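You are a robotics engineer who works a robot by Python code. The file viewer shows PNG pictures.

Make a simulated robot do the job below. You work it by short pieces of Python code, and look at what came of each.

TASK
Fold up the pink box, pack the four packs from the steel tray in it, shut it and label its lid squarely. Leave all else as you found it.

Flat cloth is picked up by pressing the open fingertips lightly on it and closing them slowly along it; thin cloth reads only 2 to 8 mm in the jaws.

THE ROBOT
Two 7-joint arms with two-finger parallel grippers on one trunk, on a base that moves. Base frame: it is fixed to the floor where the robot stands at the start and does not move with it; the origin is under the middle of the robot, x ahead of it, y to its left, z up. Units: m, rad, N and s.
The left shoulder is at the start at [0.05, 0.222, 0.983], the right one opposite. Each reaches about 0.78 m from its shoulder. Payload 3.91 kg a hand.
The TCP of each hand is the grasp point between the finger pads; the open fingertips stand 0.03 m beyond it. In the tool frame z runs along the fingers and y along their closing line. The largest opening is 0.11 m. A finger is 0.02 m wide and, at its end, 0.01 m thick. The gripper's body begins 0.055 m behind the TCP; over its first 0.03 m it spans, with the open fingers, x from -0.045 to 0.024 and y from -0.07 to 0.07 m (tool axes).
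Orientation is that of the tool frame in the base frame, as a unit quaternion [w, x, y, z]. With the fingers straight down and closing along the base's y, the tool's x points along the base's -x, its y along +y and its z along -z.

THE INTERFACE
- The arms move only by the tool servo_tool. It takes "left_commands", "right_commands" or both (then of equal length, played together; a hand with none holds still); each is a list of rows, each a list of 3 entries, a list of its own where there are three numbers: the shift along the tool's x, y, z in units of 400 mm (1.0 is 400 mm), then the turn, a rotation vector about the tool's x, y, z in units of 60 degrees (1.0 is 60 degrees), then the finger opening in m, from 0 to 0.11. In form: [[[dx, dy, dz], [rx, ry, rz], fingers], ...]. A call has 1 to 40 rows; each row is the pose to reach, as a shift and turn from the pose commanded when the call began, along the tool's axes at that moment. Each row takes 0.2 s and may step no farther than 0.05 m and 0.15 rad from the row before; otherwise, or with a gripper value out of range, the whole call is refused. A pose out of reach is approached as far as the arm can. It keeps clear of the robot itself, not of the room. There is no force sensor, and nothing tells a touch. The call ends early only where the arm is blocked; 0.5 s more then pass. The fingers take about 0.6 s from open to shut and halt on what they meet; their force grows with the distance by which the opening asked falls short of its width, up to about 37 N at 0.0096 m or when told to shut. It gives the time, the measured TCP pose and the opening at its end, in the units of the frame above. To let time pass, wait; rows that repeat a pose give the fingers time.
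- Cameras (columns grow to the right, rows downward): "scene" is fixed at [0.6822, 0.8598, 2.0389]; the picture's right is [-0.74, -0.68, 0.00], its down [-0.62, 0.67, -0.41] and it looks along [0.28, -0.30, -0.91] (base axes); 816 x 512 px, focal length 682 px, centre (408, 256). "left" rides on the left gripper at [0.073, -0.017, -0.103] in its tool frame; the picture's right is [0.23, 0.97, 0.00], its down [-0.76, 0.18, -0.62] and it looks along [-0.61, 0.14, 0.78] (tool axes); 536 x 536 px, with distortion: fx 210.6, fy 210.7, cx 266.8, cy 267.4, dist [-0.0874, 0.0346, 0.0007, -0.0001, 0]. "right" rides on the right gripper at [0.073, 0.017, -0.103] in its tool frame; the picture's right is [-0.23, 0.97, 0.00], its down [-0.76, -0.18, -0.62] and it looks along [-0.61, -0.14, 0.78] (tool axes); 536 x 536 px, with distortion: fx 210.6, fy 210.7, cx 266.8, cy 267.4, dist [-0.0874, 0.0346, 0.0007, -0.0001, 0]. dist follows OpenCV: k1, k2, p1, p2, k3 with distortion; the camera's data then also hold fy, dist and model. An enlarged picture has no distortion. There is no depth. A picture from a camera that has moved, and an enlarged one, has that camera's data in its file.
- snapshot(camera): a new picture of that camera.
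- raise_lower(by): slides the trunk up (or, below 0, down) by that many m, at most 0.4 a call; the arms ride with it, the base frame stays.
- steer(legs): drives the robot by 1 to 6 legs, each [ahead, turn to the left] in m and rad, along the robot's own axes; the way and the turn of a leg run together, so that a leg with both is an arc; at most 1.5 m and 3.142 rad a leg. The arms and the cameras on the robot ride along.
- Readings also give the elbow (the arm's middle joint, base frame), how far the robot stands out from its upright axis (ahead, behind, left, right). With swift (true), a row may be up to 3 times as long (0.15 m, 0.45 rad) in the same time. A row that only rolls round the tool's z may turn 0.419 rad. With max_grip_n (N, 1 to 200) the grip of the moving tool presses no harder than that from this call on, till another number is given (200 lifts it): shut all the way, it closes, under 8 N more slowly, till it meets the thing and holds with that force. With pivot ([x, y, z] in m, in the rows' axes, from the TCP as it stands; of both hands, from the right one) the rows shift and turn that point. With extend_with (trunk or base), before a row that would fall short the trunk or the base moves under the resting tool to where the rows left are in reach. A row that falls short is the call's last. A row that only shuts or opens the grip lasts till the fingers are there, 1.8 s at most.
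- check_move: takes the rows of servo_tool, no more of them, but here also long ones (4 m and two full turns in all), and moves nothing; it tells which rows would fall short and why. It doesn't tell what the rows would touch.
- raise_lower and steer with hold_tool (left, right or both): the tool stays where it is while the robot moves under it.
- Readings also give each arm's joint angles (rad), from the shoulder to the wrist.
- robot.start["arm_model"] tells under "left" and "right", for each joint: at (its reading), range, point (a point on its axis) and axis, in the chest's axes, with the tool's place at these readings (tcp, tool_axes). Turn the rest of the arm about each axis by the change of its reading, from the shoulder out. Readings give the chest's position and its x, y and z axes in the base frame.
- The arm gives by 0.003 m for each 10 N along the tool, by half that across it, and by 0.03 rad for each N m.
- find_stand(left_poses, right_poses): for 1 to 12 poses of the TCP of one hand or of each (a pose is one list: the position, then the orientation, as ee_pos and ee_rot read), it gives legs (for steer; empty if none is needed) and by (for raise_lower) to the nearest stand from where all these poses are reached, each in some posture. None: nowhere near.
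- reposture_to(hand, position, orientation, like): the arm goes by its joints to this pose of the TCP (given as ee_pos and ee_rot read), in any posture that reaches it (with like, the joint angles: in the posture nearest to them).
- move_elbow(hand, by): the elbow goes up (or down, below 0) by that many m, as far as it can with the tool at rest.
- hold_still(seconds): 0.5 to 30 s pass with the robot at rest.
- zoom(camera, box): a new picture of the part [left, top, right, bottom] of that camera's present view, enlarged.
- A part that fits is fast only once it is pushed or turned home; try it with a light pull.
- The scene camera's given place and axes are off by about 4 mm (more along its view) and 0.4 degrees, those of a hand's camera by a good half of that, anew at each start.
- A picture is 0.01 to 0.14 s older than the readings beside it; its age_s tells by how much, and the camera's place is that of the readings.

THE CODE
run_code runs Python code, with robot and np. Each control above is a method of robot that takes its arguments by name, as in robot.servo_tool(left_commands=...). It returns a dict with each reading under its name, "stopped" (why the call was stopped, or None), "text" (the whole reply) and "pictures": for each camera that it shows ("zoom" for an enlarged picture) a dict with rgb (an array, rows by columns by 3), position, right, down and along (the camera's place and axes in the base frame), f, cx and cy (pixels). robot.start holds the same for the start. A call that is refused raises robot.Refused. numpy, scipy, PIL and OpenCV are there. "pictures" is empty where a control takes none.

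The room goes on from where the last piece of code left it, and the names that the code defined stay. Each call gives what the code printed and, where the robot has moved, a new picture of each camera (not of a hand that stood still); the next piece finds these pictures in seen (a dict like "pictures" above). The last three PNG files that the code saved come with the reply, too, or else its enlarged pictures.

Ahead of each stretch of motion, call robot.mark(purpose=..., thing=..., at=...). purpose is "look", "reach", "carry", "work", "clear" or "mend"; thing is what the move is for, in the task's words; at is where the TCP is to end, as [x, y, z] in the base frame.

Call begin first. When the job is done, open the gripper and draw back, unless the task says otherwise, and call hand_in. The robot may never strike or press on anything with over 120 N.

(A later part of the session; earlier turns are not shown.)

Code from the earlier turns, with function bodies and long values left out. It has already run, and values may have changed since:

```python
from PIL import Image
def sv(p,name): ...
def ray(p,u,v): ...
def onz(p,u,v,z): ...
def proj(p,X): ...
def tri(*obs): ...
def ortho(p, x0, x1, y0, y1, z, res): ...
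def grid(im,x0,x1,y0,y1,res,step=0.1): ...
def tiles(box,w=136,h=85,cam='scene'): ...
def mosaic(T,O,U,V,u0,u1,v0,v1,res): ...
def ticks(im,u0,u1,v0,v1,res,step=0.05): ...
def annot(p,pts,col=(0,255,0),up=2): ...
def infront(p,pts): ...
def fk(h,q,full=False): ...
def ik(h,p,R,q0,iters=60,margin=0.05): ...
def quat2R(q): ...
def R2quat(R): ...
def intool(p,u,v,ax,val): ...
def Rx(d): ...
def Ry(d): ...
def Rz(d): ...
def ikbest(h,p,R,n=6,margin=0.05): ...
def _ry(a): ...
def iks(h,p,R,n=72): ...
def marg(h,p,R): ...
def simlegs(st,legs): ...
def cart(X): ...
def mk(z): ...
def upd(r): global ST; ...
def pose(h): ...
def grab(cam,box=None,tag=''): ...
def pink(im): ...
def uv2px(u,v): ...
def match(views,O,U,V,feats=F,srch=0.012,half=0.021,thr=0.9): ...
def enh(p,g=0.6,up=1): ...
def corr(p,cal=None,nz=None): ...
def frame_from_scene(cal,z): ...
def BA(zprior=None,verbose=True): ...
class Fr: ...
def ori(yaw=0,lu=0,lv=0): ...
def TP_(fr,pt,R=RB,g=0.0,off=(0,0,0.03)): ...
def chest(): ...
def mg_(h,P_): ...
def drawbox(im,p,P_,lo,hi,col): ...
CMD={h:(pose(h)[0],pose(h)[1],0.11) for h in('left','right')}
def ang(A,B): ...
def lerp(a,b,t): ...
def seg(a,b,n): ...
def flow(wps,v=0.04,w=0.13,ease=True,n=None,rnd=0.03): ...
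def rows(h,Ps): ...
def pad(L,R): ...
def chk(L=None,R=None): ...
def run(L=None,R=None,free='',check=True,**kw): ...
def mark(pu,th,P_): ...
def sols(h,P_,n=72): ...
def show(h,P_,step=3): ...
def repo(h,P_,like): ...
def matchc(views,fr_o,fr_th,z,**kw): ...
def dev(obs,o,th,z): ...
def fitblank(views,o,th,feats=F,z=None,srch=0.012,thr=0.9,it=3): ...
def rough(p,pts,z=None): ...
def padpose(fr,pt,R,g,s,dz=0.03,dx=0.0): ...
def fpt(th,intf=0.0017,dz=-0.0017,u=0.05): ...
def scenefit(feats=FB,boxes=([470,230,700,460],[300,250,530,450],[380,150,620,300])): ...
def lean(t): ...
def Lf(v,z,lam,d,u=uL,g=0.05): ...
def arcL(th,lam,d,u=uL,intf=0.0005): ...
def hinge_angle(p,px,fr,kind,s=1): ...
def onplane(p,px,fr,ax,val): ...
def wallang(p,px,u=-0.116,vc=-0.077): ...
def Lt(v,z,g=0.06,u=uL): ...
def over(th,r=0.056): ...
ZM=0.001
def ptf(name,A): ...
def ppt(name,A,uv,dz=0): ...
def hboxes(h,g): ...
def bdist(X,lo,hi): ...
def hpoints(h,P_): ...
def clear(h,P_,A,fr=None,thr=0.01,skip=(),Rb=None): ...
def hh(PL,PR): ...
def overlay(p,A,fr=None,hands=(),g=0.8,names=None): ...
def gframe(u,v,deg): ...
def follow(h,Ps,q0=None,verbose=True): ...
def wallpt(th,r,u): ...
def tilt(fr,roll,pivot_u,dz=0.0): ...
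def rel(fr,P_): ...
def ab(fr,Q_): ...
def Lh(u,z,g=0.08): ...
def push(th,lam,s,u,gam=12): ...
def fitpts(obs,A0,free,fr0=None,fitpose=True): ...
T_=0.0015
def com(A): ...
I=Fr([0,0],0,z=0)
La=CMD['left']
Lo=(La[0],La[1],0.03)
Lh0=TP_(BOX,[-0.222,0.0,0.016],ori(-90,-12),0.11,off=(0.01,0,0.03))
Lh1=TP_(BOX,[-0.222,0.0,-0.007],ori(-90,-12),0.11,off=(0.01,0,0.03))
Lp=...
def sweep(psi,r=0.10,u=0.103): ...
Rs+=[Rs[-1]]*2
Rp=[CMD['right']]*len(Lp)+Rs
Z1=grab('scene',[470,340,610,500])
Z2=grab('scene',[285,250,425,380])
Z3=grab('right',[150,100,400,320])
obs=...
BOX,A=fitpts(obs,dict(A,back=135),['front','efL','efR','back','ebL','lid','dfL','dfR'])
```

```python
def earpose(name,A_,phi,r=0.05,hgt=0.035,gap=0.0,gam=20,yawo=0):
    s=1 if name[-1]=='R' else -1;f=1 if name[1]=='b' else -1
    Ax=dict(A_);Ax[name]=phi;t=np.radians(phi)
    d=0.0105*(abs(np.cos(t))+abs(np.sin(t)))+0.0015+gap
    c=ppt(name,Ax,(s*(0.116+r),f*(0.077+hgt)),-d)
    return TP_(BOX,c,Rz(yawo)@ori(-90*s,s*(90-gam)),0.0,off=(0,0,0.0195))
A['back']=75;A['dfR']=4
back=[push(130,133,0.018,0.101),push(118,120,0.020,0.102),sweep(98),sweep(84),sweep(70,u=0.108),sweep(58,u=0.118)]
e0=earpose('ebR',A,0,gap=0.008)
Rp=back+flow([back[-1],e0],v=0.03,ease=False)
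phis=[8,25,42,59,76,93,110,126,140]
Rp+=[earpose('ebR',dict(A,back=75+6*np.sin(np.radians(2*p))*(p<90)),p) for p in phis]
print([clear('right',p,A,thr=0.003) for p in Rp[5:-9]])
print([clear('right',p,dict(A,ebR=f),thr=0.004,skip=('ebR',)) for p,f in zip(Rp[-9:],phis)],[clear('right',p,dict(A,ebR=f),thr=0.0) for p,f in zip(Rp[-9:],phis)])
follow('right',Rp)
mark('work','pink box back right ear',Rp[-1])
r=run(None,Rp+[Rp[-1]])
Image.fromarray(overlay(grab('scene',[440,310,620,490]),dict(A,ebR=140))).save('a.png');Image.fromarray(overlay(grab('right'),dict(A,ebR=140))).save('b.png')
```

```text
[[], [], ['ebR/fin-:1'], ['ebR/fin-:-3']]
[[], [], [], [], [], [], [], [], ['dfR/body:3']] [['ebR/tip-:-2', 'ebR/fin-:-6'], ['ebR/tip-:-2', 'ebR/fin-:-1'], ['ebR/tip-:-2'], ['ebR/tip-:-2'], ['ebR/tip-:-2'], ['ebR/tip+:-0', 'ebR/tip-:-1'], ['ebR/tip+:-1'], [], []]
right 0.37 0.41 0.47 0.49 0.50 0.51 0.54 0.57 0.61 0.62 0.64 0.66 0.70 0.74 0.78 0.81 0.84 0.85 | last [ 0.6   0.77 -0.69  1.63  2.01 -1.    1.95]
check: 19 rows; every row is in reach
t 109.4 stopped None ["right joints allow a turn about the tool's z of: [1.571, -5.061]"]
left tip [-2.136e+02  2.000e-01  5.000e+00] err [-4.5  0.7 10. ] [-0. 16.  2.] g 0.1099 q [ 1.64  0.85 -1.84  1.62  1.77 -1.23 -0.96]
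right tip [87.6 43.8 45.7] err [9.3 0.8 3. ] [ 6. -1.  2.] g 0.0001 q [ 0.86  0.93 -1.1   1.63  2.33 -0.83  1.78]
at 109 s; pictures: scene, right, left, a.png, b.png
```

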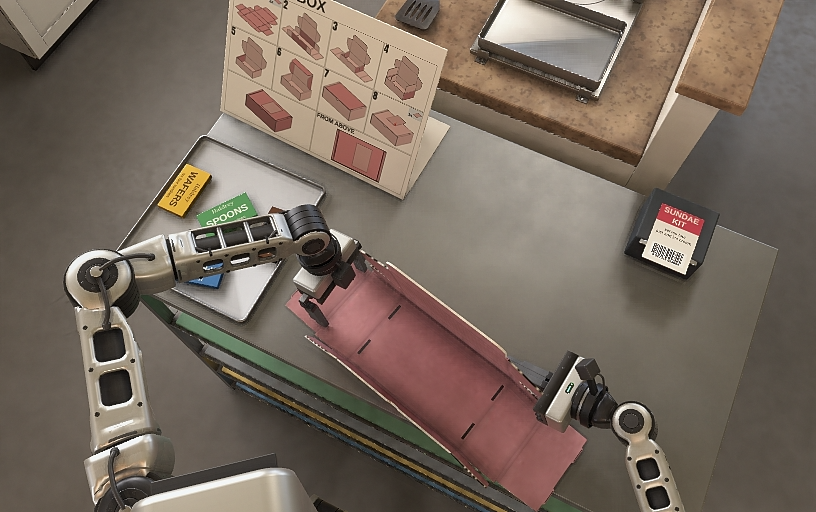

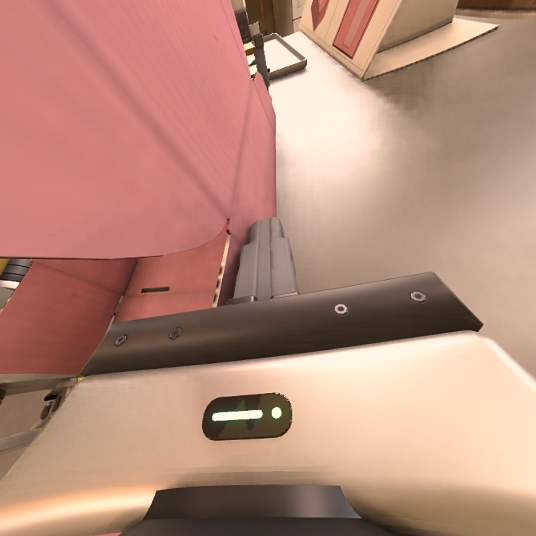

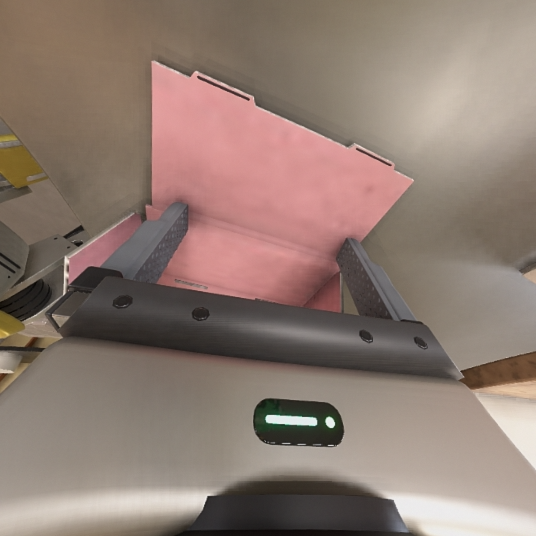

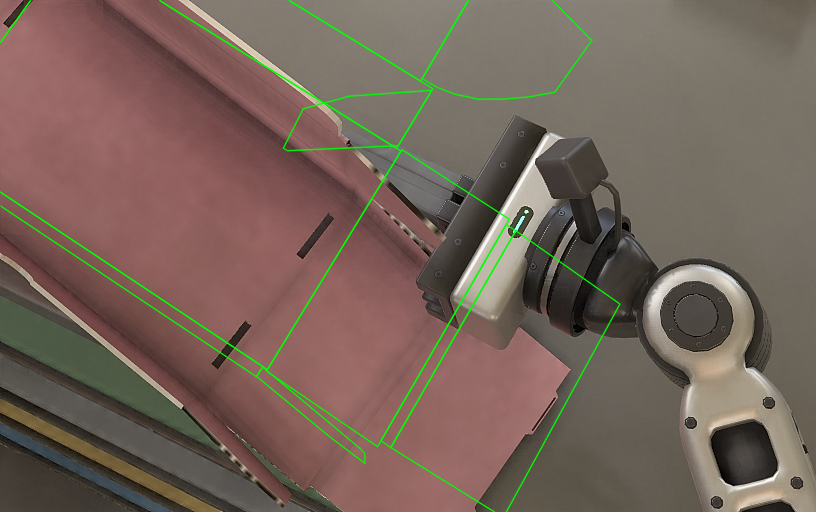

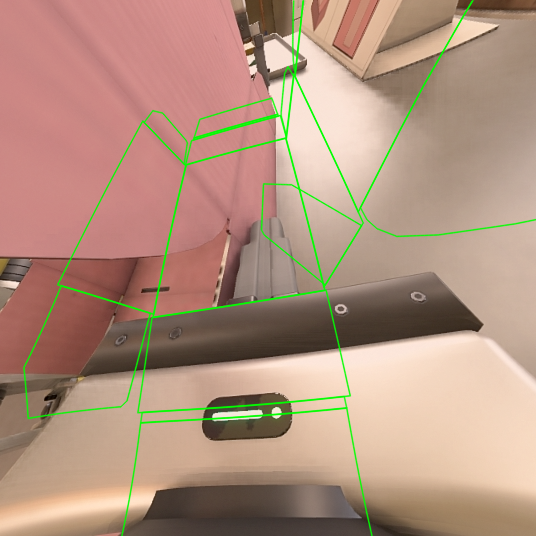

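```python
Z1=grab('scene',[450,340,590,512]);sv(Z1,'a.png');Z2=grab('scene',[285,240,425,380]);sv(Z2,'b.png');Z3=grab('right',[110,200,310,330]);Image.fromarray(enh(Z3,0.7)).save('c.png')
```

```text
at 109 s; pictures: a.png, b.png, c.png
```

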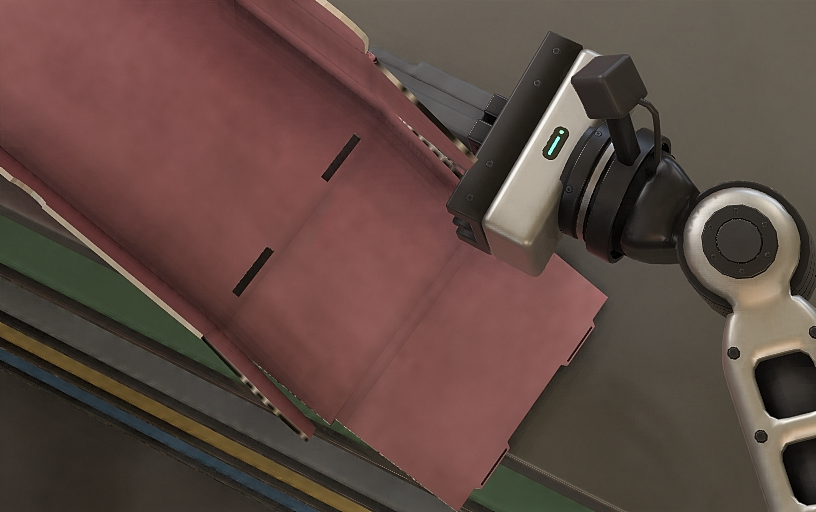

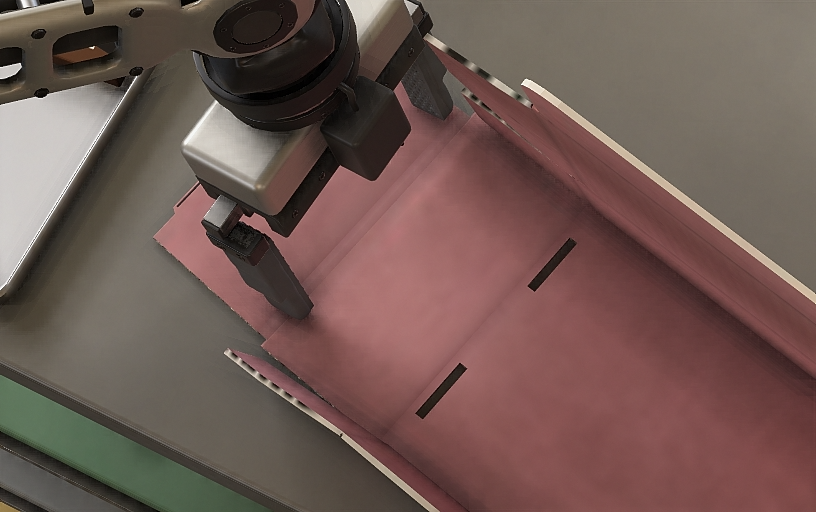

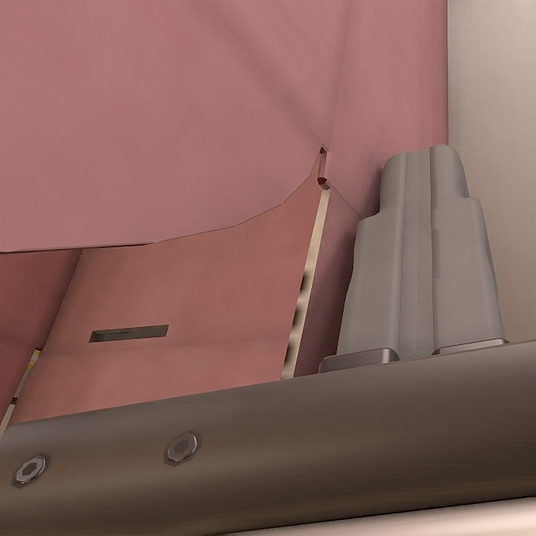

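```python
Image.fromarray(enh(grab('left',[100,190,175,265]),0.7)).save('a.png');Image.fromarray(enh(grab('left',[285,245,365,325]),0.7)).save('b.png');Image.fromarray(enh(grab('right',[20,250,180,380]),0.6)).save('c.png')
obs=[('base',(-.1125,-.0405),T_,Z2,(441,391)),('base',(-.1125,.0405),T_,Z2,(552,264.5)),('base',(.1125,-.0405),T_,Z1,(252.5,272)),('base',(.1125,.0405),T_,Z1,(341,158)),
('siR',(.271,.0712),T_,Z1,(607,297)),('siL',(-.271,-.0712),T_,Z2,(153,237)),('front',(.116,-.1505),0,Z1,(203,336)),('efR',(.1885,-.1322),0,Z1,(307,438)),('efL',(-.1885,-.1322),0,Z2,(227,351)),('front',(-.116,-.1505),0,Z2,(342,435)),
('back',(.116,.15),0,Z3,(322,179)),('back',(.116,.15),0,Z1,(400,118)),('ebL',(-.1885,.1322),0,Z2,(464,93)),('lid',(.108,.2995),0,Z1,(372,56))]
BOX,A=fitpts(obs,dict(A,back=100),['front','efL','efR','back','ebL','lid','soR'])
```

```text
res [ 0.6  0.6  0.6  0.1  0.9  1.5  1.1  2.2  1.1  0.5  4.1 10.8  2.2  4.1] 
pose in GOAL [-20.4 -33.5   0. ] -13.3 {'front': 75.2, 'efL': -5.2, 'efR': -6.3, 'back': 102.9, 'ebL': -1.3, 'lid': -1.8, 'soR': -0.2}
at 109 s; pictures: a.png, b.png, c.png
```

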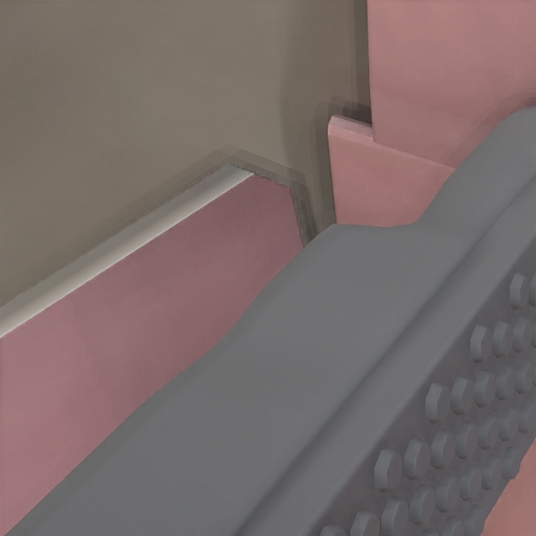

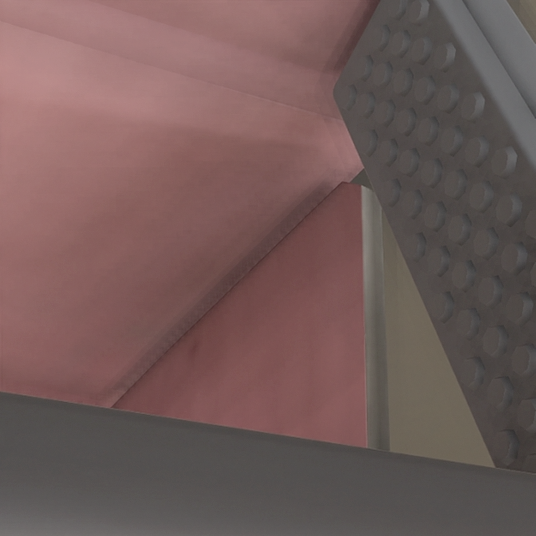

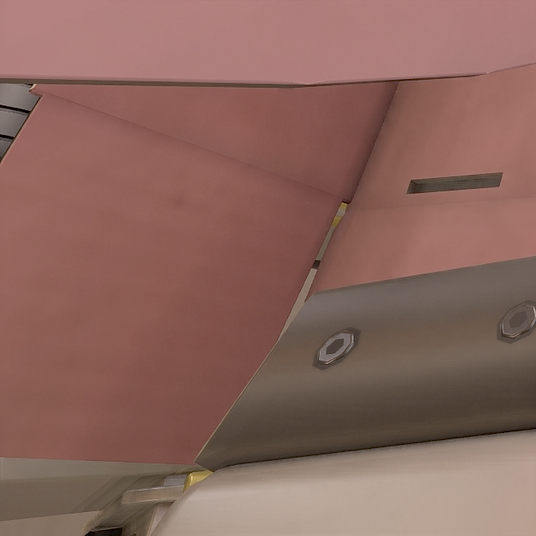

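```python
Ra=CMD['right']
Rb=TP_(BOX,[0.20,0.125,0.03],ori(-90,68),0.0)
Rp=flow([Ra,(Ra[0]+BOX.R@[0.025,0.003,0.006],Ra[1],0),TP_(BOX,[0.165,0.105,0.04],ori(-90,68),0.0),Rb],v=0.02,rnd=0.01)
La=CMD['left']
Lc0=TP_(BOX,[-0.015,-0.079,0.02],ori(-90,0,0),0.035);Lc1=TP_(BOX,[-0.015,-0.077,0.004],ori(-90,0,0),0.0)
Lp=[La]*4+flow([La,(La[0]+[0,0,0.03],La[1],0.10),TP_(BOX,[-0.22,-0.075,0.045],ori(-90,-6,0),0.075),TP_(BOX,[-0.12,-0.085,0.04],ori(-90,0,0),0.06),Lc0],v=0.04,rnd=0.012)
Lp+=[lerp(Lc0,Lc1,0.6)[:2]+(0.012,),Lc1,Lc1,Lc1]
Lc2=TP_(BOX,[-0.015,-0.077,-0.003],ori(-90,0,0),0.0);Lp+=[Lc2,Lc2]
A2=dict(A,back=78)
print([clear('left',p,A2,thr=0.003,skip=('siL','spL','soL')) for p in Lp[4:-5]])
mark('mend','pink box',Rb)
r=run(Lp,Rp,free='r')
Image.fromarray(overlay(grab('scene',[280,200,680,512]),dict(A2,front=90))).save('a.png');Image.fromarray(overlay(grab('right'),dict(A2,front=90))).save('b.png')
```

```text
[[], [], [], [], [], [], [], ['front/fin-:3'], ['front/fin-:-1'], ['front/tip-:-3', 'front/fin-:-9']]
check: 19 rows; every row is in reach
t 113.9 stopped None ["left joints allow a turn about the tool's z of: [2.618, -3.142]", "right joints allow a turn about the tool's z of: [1.571, -4.887]"]
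left tip [-15.2 -76.7  18.3] err [-0.2  0.1 21.3] [ 6. -0.  6.] g 0.0023 q [ 1.72  0.42 -1.84  2.01  1.6  -1.33 -0.23]
right tip [199.1 124.3  30.2] err [-0.9 -0.7  0.2] [6. 2. 2.] g 0.0001 q [ 0.8   1.07 -1.01  1.45  2.47 -1.    1.6 ]
at 114 s; pictures: scene, right, left, a.png, b.png
```

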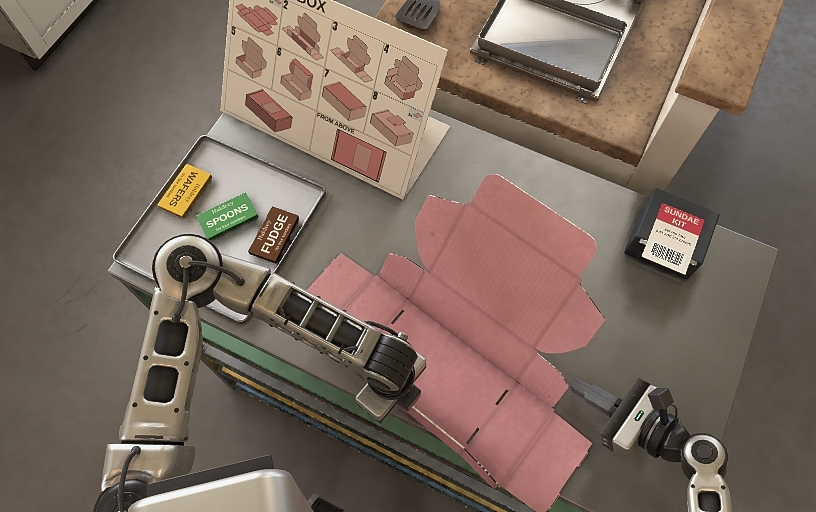

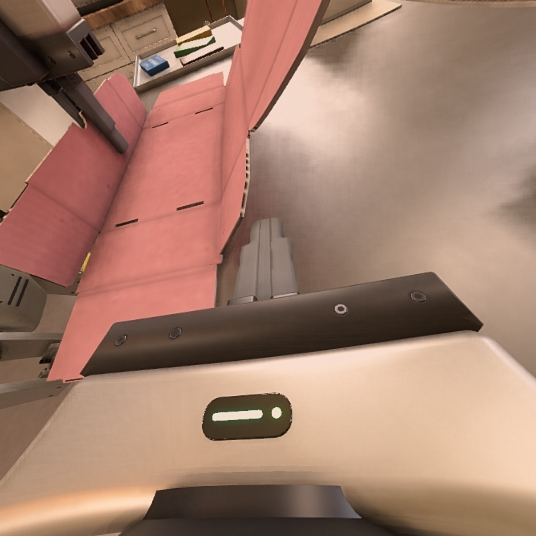

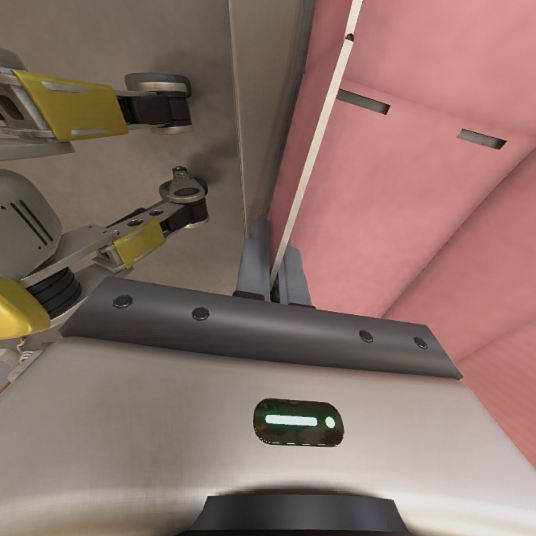

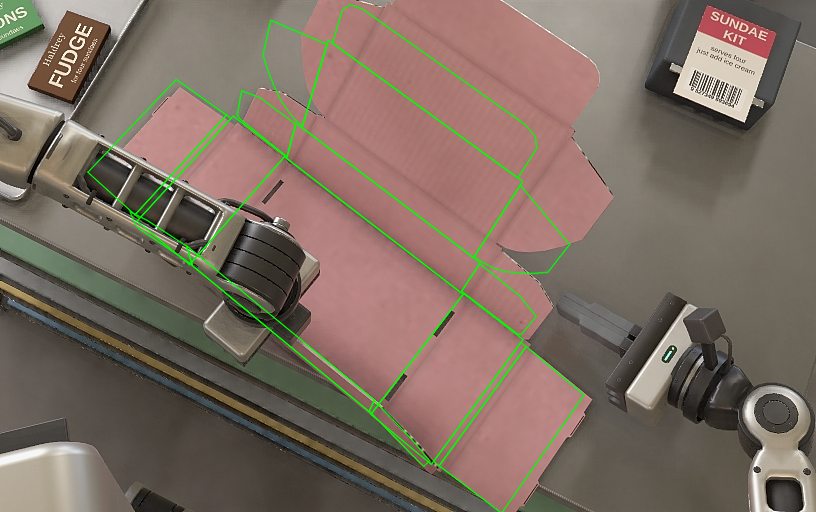

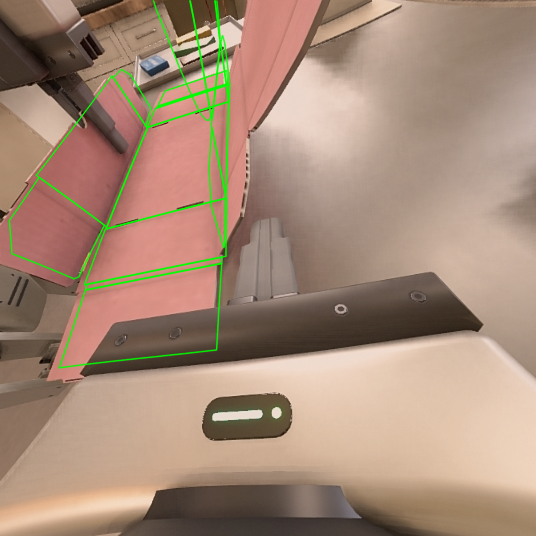

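```python
Z1=grab('scene',[450,340,610,512]);sv(Z1,'a.png');Z2=grab('scene',[300,165,470,345]);sv(Z2,'b.png')
```

```text
at 114 s; pictures: a.png, b.png
```

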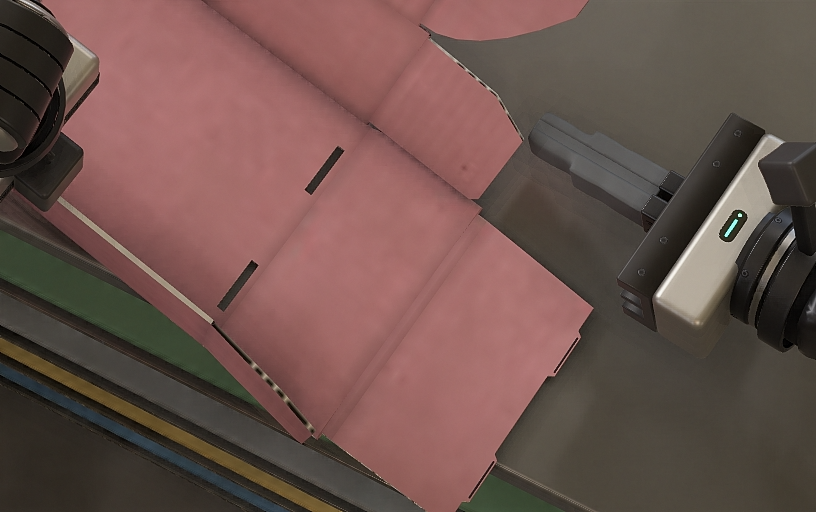

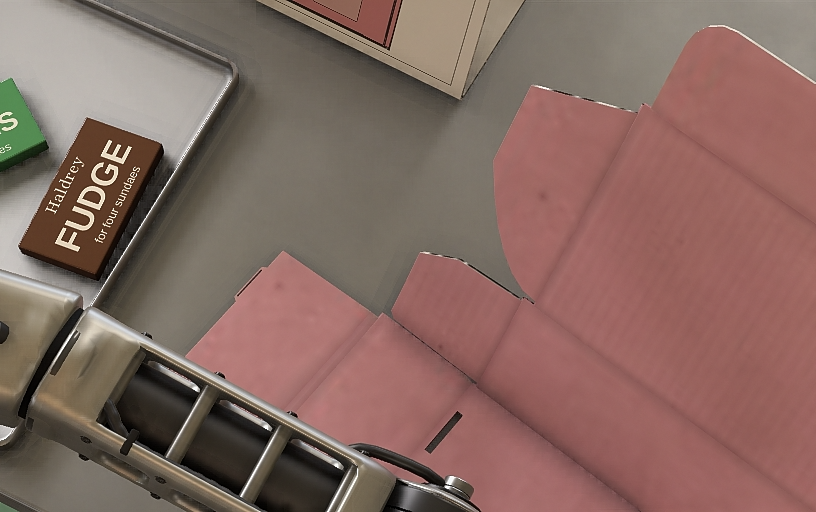

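```python
obs=[('base',(-.1125,.0405),T_,Z2,(444.5,432)),('base',(.1125,-.0405),T_,Z1,(238,285.5)),('base',(.1125,.0405),T_,Z1,(324.5,171)),
('siR',(.271,.0712),T_,Z1,(593,309)),('siL',(-.271,.0712),T_,Z2,(283,251)),('front',(.116,-.1505),0,Z1,(212,321)),('efR',(.1885,-.1322),0,Z1,(316,436)),
('back',(.116,.15),T_,Z1,(430,36)),('back',(-.116,.15),T_,Z2,(524,298)),('ebL',(-.1885,.1322),T_,Z2,(420,253)),('ebR',(.1885,.1322),T_,Z1,(522,138)),('lid',(-.108,.2995),T_,Z2,(644,104)),('dfL',(-.1715,.271),T_,Z2,(533,86))]
BOX,A=fitpts(obs,dict(A,back=62,front=90,ebR=0),['front','efR','back','ebL','ebR','lid','dfL'])
La=CMD['left'];Lfree=(La[0]+[0,0,0.0213],La[1],0.0)      # where the hand really is
Lrel=rel(BOX,Lfree);print(Lrel[0]+Lrel[1][:,2]*0.03)
def about(Q_,pt,R): pt=np.array(pt,float);return (pt+R@(Q_[0]-pt),R@Q_[1],Q_[2])
Lrel2=about(Lrel,[0,-0.077,ZM],Rx(6))
NB=gframe(0.0,0.0,0)
Ldown=ab(NB,Lrel2);Ldown=(Ldown[0]+[0,0,-0.007],Ldown[1],0.0)
Lp=flow([La,Lfree,ab(tilt(BOX,1.5,-0.119,0.004),Lrel),ab(tilt(NB,1.5,-0.119,0.004),Lrel2),ab(NB,Lrel2),Ldown],v=0.011,w=0.045,rnd=0.002)
n=len(Lp);A2=dict(A,front=84)
Bk=BOX;BOX=I
e0=earpose('efR',A2,A['efR'],r=0.058,hgt=0.03,gap=0.007,gam=24)
Rq=flow([rel(Bk,CMD['right']),TP_(I,[0.222,0.10,0.04],ori(-90,66),0),TP_(I,[0.222,-0.09,0.04],ori(-90,66),0),TP_(I,[0.205,-0.115,0.035],ori(-90,66),0),e0],n=n,rnd=0.01)
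BOX=Bk;Rp=[]
for i,(a,q) in enumerate(zip(Lp,Rq)):
    t=np.clip((np.linalg.norm((a[0]-La[0])[:2]))/np.linalg.norm((Ldown[0]-La[0])[:2]),0,1)
    f=Fr(Bk.o+(NB.o-Bk.o)*t,Bk.th+(NB.th-Bk.th)*t);Rp.append(ab(f,q));print(clear('right',Rp[-1],A2,fr=f,thr=0.008),end='')
follow('left',Lp);follow('right',Rp)
print(max(np.linalg.norm(a[0]-b[0]) for a,b in zip(Rp,[CMD['right']]+Rp)))
chk(Lp,Rp)
```

```text
res [0.9 0.2 0.1 0.5 1.3 1.4 1.2 0.2 0.2 0.8 1.7 0.9 0.2] 
pose in GOAL [-10.8 -38.    0. ] -12.7 {'front': 90.4, 'efR': -7.1, 'back': 49.9, 'ebL': 0.1, 'ebR': -0.2, 'lid': 0.4, 'dfL': 2.9}
[-0.02617872 -0.07461813  0.0183    ]
[][][][][][][][][]['efR/tip+:7', 'efR/fin+:6']['efR/tip+:6', 'efR/fin+:-2']left 0.51 0.51 0.50 0.50 0.52 0.53 0.54 0.55 0.57 0.59 0.59 | last [ 1.66  0.33 -1.81  1.92  1.48 -1.35  0.02]
right 0.38 0.35 0.32 0.29 0.30 0.30 0.25 0.26 0.29 0.39 0.42 | last [ 0.47  1.31 -0.88  1.94  2.44 -0.93  1.55]
0.029545636849988705
check: 11 rows; every row is in reach
at 114 s; pictures: scene
```

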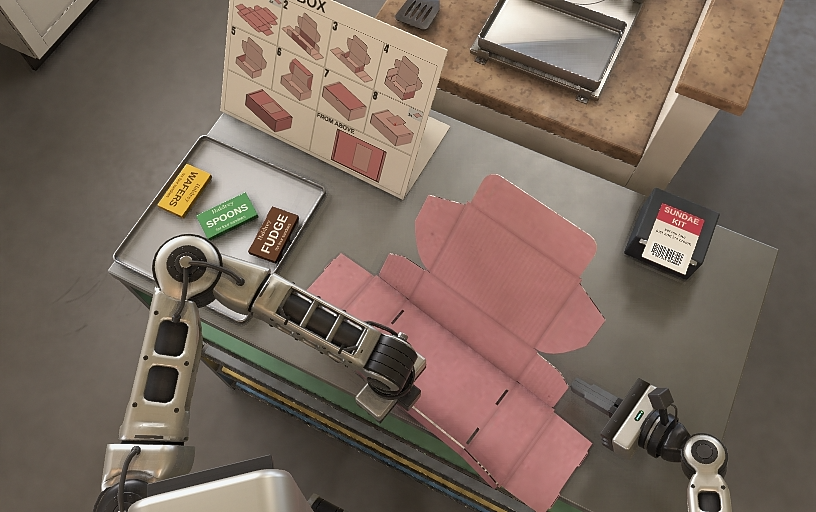

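```python
Rp[-1]=(Rp[-1][0]+NB.R@[0,-0.006,0],Rp[-1][1],0.0);Rp[-2]=(Rp[-2][0]+NB.R@[0,-0.005,0],Rp[-2][1],0.0)
mark('carry','pink box',Lp[-1])
r=run(Lp,Rp,free='r');BOX=NB;A=A2
Image.fromarray(overlay(grab('scene',[280,170,680,512]),A)).save('a.png');Image.fromarray(overlay(grab('right'),A)).save('b.png')
```

```text
check: 11 rows; every row is in reach
t 117.2 stopped None ["left joints allow a turn about the tool's z of: [2.967, -2.967]", "right joints allow a turn about the tool's z of: [1.571, -4.887]"]
left tip [ -6.6 -39.9  18.8] err [0.  0.6 7.3] [12.  3.  1.] g 0.0023 q [ 1.72  0.33 -1.85  1.94  1.51 -1.31  0.03]
right tip [185.4 -36.7  23.7] err [ 0.9 -1.4 -0. ] [ 7.  1. -3.] g 0.0001 q [ 0.56  1.35 -1.    1.96  2.49 -0.89  1.5 ]
at 117 s; pictures: scene, right, left, a.png, b.png
```

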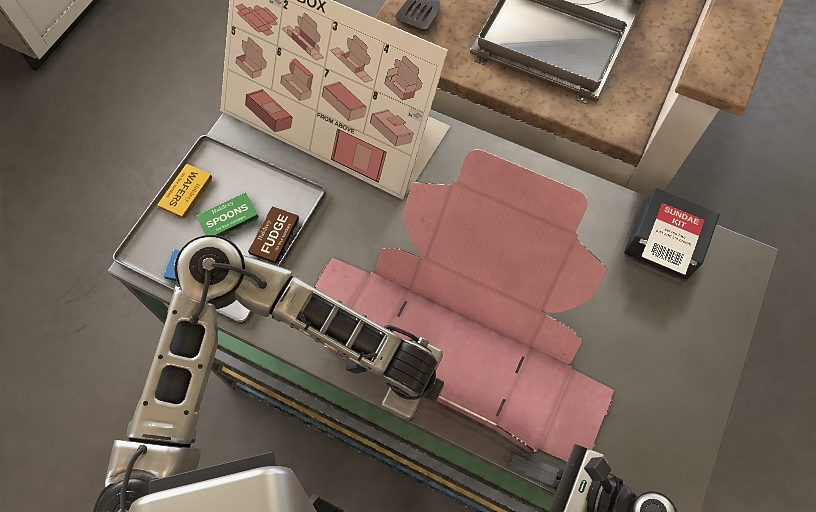

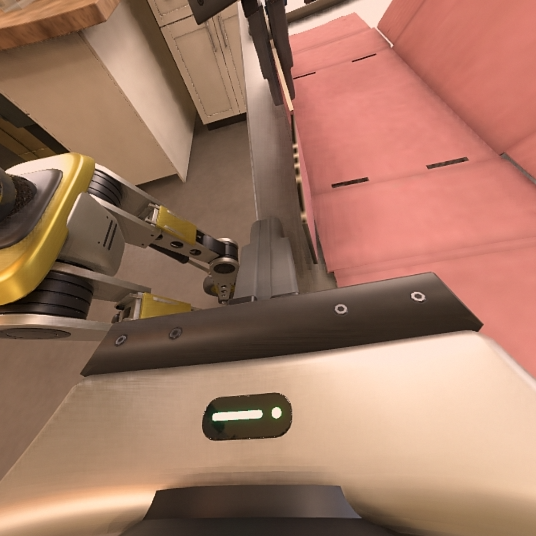

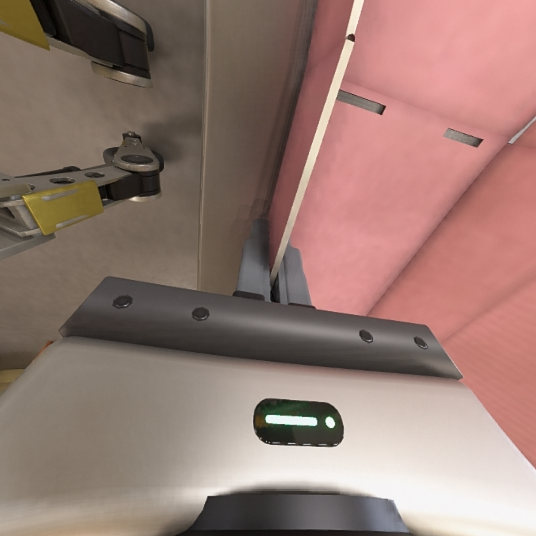

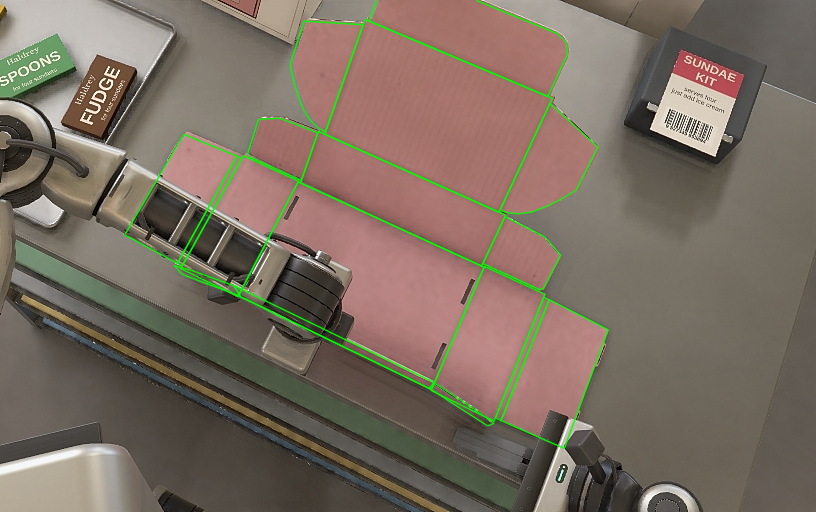

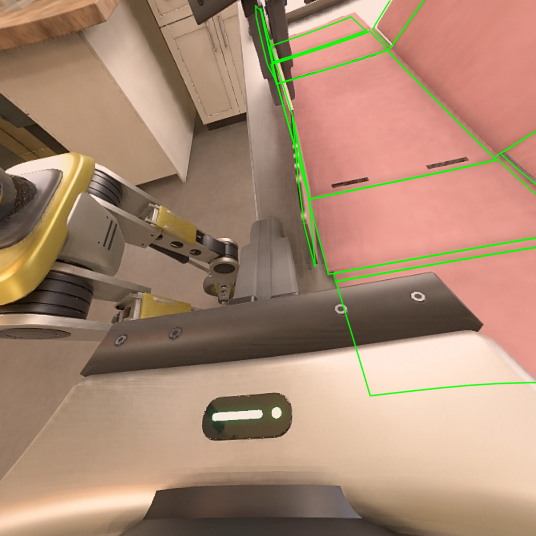

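```python
phis=[-5,5,18,32,46,60]
Rp=[earpose('efR',A,p,r=0.056,hgt=0.03,gam=22) for p in phis]
mark('work','pink box front right ear',Rp[-1])
r=run(None,Rp)
Image.fromarray(overlay(grab('scene',[440,330,620,500]),dict(A,efR=60))).save('a.png')
```

```text
check: 6 rows; every row is in reach
t 118.8 stopped None ["right joints allow a turn about the tool's z of: [1.571, -4.887]"]
left tip [-26.  -75.3  18.8] err [0.2 0.8 7.3] [13.  1.  3.] g 0.0023 q [ 1.72  0.33 -1.85  1.94  1.51 -1.31  0.03]
right tip [147.4 -39.9  30.6] err [-0.6 -0.1 -0.5] [-2. -1.  1.] g 0.0001 q [ 0.74  1.11 -1.04  1.7   2.43 -1.02  1.6 ]
at 119 s; pictures: scene, right, a.png
```

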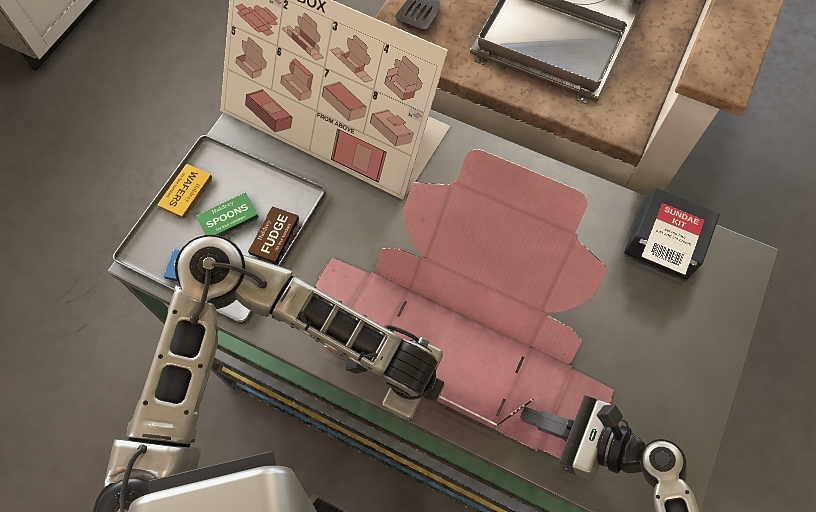

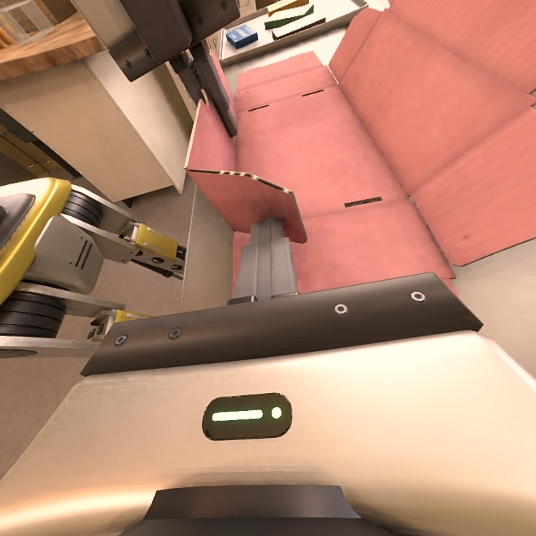

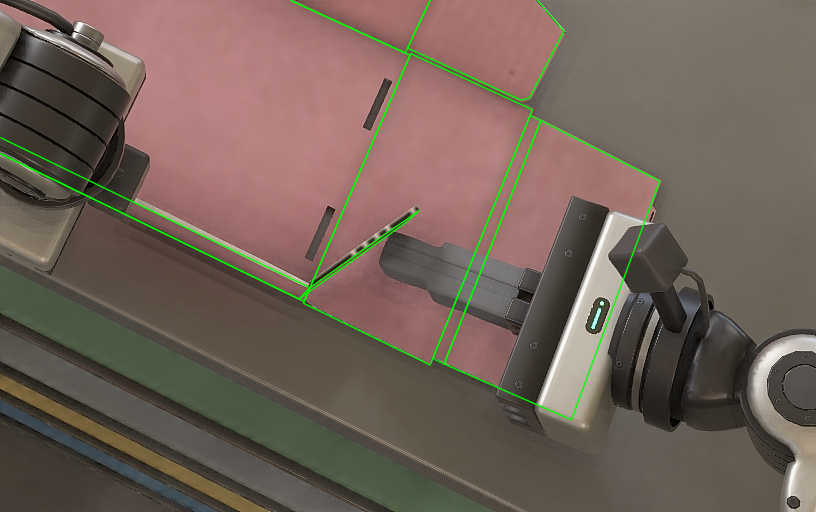

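```python
phis=[75,90,105,120,133,145]
Rp=[earpose('efR',A,p,r=0.055,hgt=0.03,gam=22) for p in phis]
print([clear('right',p,dict(A,efR=f),thr=0.004,skip=('efR',)) for p,f in zip(Rp,phis)],hh(CMD['left'],Rp[-1]))
r=run(None,Rp)
Image.fromarray(overlay(grab('scene',[440,330,620,500]),dict(A,efR=145))).save('a.png')
```

```text
[[], [], [], [], [], []] 80
check: 6 rows; every row is in reach
t 120.4 stopped None ["right joints allow a turn about the tool's z of: [1.571, -4.887]"]
left tip [-25.9 -75.4  18.7] err [0.3 0.7 7.2] [13.  1.  3.] g 0.0023 q [ 1.72  0.33 -1.85  1.94  1.51 -1.31  0.03]
right tip [ 72.5 -35.9  30.9] err [ 2.1 -0.3 -0.6] [-1. -1. -4.] g 0.0001 q [ 0.82  0.97 -1.13  1.77  2.29 -0.85  1.77]
at 120 s; pictures: scene, right, a.png
```

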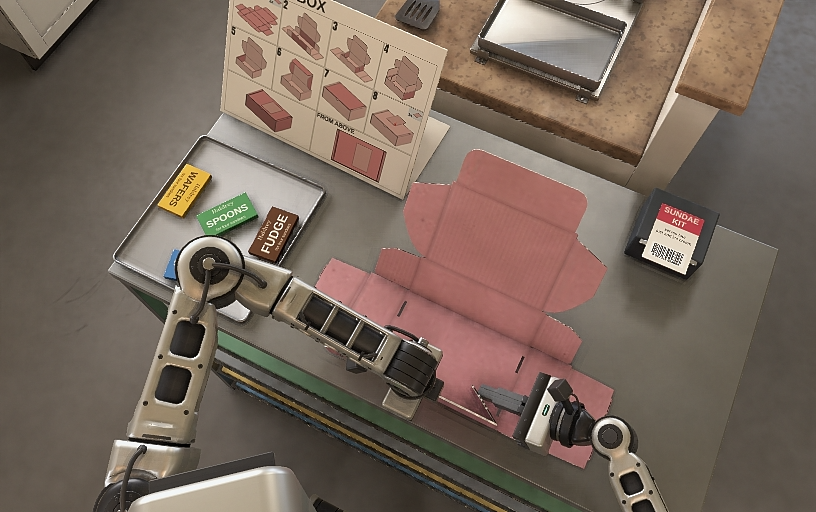

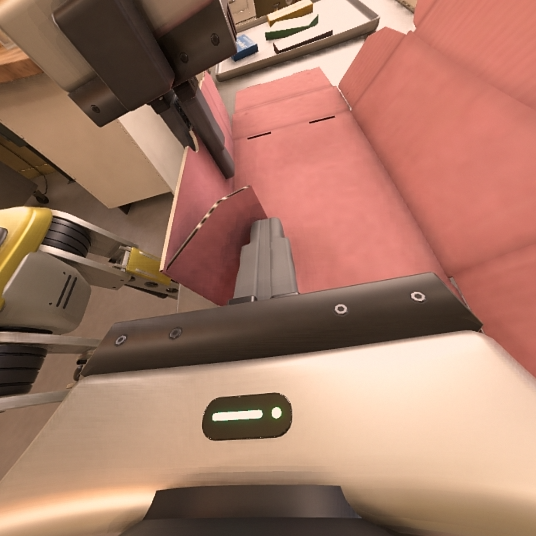

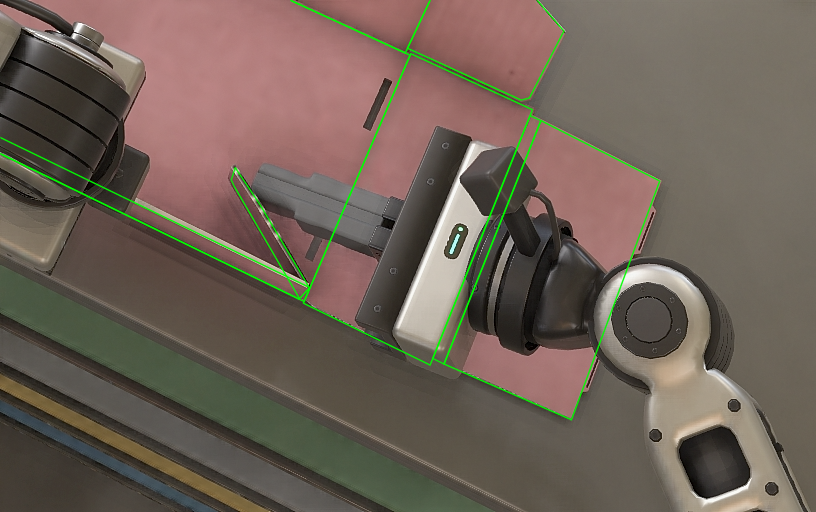

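```python
A['efR']=77
Rp=[earpose('efR',A,p,r=0.055,hgt=0.03,gam=22) for p in (130,112,94,76)]
Rh0=TP_(BOX,[0.215,0.02,0.014],ori(-90,55),0.0,off=(-0.01,0,0.03));Rh1=TP_(BOX,[0.215,0.02,-0.0045],ori(-90,55),0.0,off=(-0.01,0,0.03))
Rp+=flow([Rp[-1],TP_(BOX,[0.175,-0.02,0.032],ori(-90,64),0.0),Rh0],v=0.03,rnd=0.01)+seg(Rh0,Rh1,2)
La=CMD['left'];Lo=(La[0]+[0,0,0.008],La[1],0.045)
def Le(u,z,vfar,g,th=90,lean=38): return TP_(BOX,[u,vfar,z],Rx(th-90)@ori(-90,-lean),g,off=(0,g/2,0.03))
A['front']=75
Lpre=Le(-0.222,0.030,0.128,0.07);Lin=Le(-0.153,0.012,0.128,0.07)
Lp=[La]*3+[Lo,Lo]+flow([Lo,TP_(BOX,[-0.12,-0.09,0.045],ori(-90,-4,-4),0.06),TP_(BOX,[-0.225,-0.085,0.045],ori(-90,-15,0),0.06),TP_(BOX,[-0.235,0.02,0.04],ori(-90,-30,0),0.07),Lpre],v=0.04,rnd=0.015)
print([clear('left',p,A,thr=0.006) for p in Lp[4:]+seg(Lpre,Lin,4)])
follow('left',Lp+[Lin])
mark('reach','pink box back left ear',Lpre)
r=run(Lp,Rp,free='l')
Image.fromarray(overlay(grab('scene',[280,170,680,512]),A)).save('a.png');Image.fromarray(overlay(grab('left'),A)).save('b.png')
```

```text
[[], [], [], [], [], [], [], [], [], [], [], [], [], [], [], ['soL/tip-:3', 'table:6']]
left 0.58 0.58 0.58 0.58 0.58 0.52 0.43 0.36 0.34 0.36 0.43 0.62 0.81 0.79 0.72 0.71 0.74 | last [ 1.4   0.7  -1.57  1.19  2.12 -1.16 -1.27]
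check: 16 rows; every row is in reach
t 124.2 stopped None ["left joints allow a turn about the tool's z of: [1.571, -4.712]", "right joints allow a turn about the tool's z of: [1.396, -4.712]"]
left tip [-223.6   92.    30.3] err [-1.8 -0.9  0.2] [-2. -5. -6.] g 0.0701 q [ 1.49  0.8  -1.68  1.11  2.26 -1.25 -1.44]
right tip [208.4  22.6  10.2] err [-0.6  2.5  6.2] [ 7. 13.  1.] g 0.0001 q [ 0.95  1.02 -1.1   1.38  2.26 -1.23  1.64]
at 124 s; pictures: scene, right, left, a.png, b.png
```

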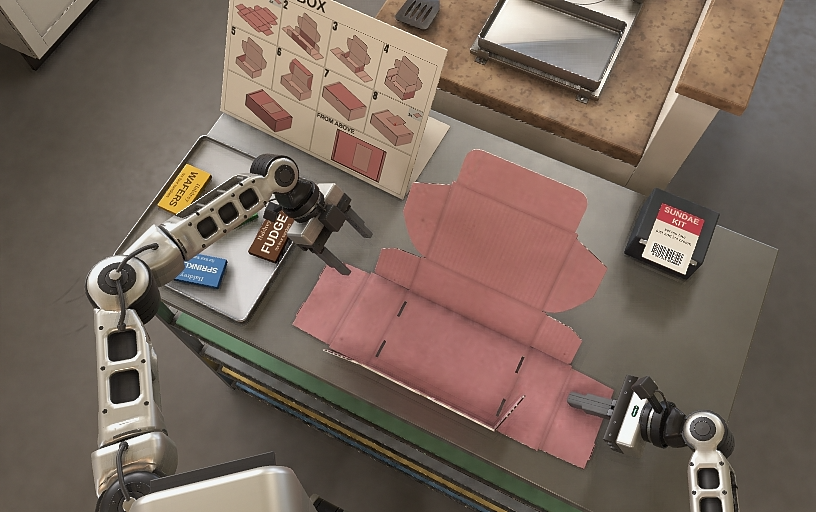

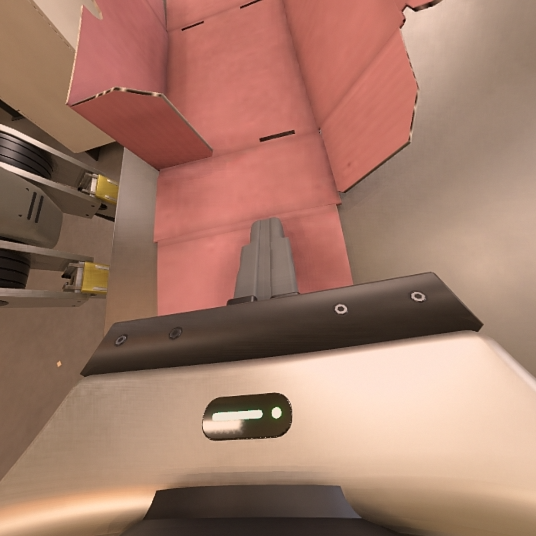

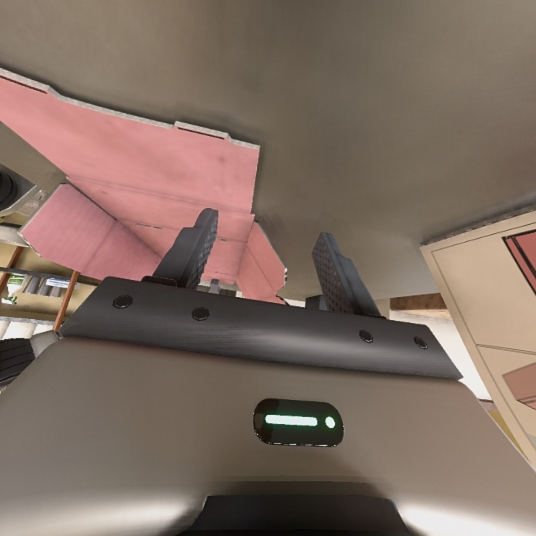

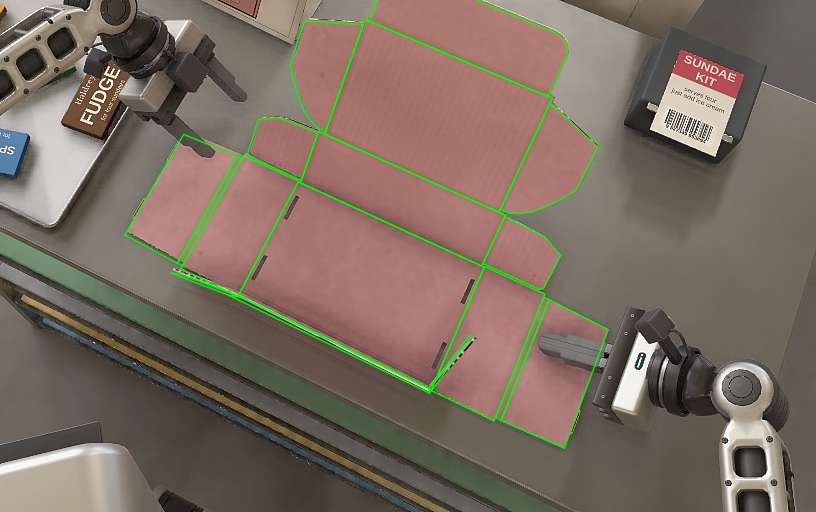

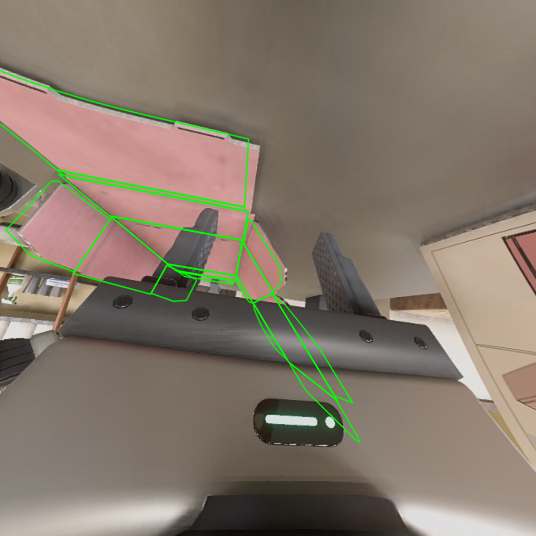

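```python
def Lear(th,g,dz=0.0,u=-0.152,e2=0.016,dv=0.001):
    t=np.radians(th);return TP_(BOX,[u,0.077+dv+e2*np.cos(t),ZM+e2*np.sin(t)+dz],Rx(th-90)@ori(-90,-38),g)
Lin=Le(-0.155,0.016,0.128,0.07)
Lp=flow([CMD['left'],Lin],v=0.025)+flow([Lin,Le(-0.153,0.017,0.104,0.045),Lear(82,0.018)],v=0.01,w=0.05,rnd=0.004)
Lp+=[Lear(82,0.0)]*4+[Lear(82,0.0,-0.003),Lear(82,0.0,-0.006)]
print(clear('left',Lear(82,0.003),dict(A,back=82),thr=0.01))
mark('work','pink box back wall',Lp[-1])
r=run(Lp,None);A['back']=82
Image.fromarray(overlay(grab('scene',[280,170,680,512]),A)).save('a.png');Image.fromarray(overlay(grab('right'),A)).save('b.png')
```

```text
['ebL/tip+:1', 'ebL/fin+:1', 'ebL/tip-:-1', 'ebL/fin-:-1', 'soL/tip+:8', 'soL/tip-:8', 'table:9']
check: 15 rows; every row is in reach
t 128.0 stopped None ["left joints allow a turn about the tool's z of: [1.745, -4.538]"]
left tip [-152.4   80.4   15. ] err [-0.5  0.2  4. ] [ 3. -5. -4.] g 0.0021 q [ 1.45  0.65 -1.68  1.09  2.26 -1.25 -1.27]
right tip [209.1  22.8  11.1] err [0.1 2.7 7.1] [ 7. 13.  1.] g 0.0001 q [ 0.94  1.01 -1.1   1.38  2.26 -1.23  1.63]
at 128 s; pictures: scene, left, a.png, b.png
```

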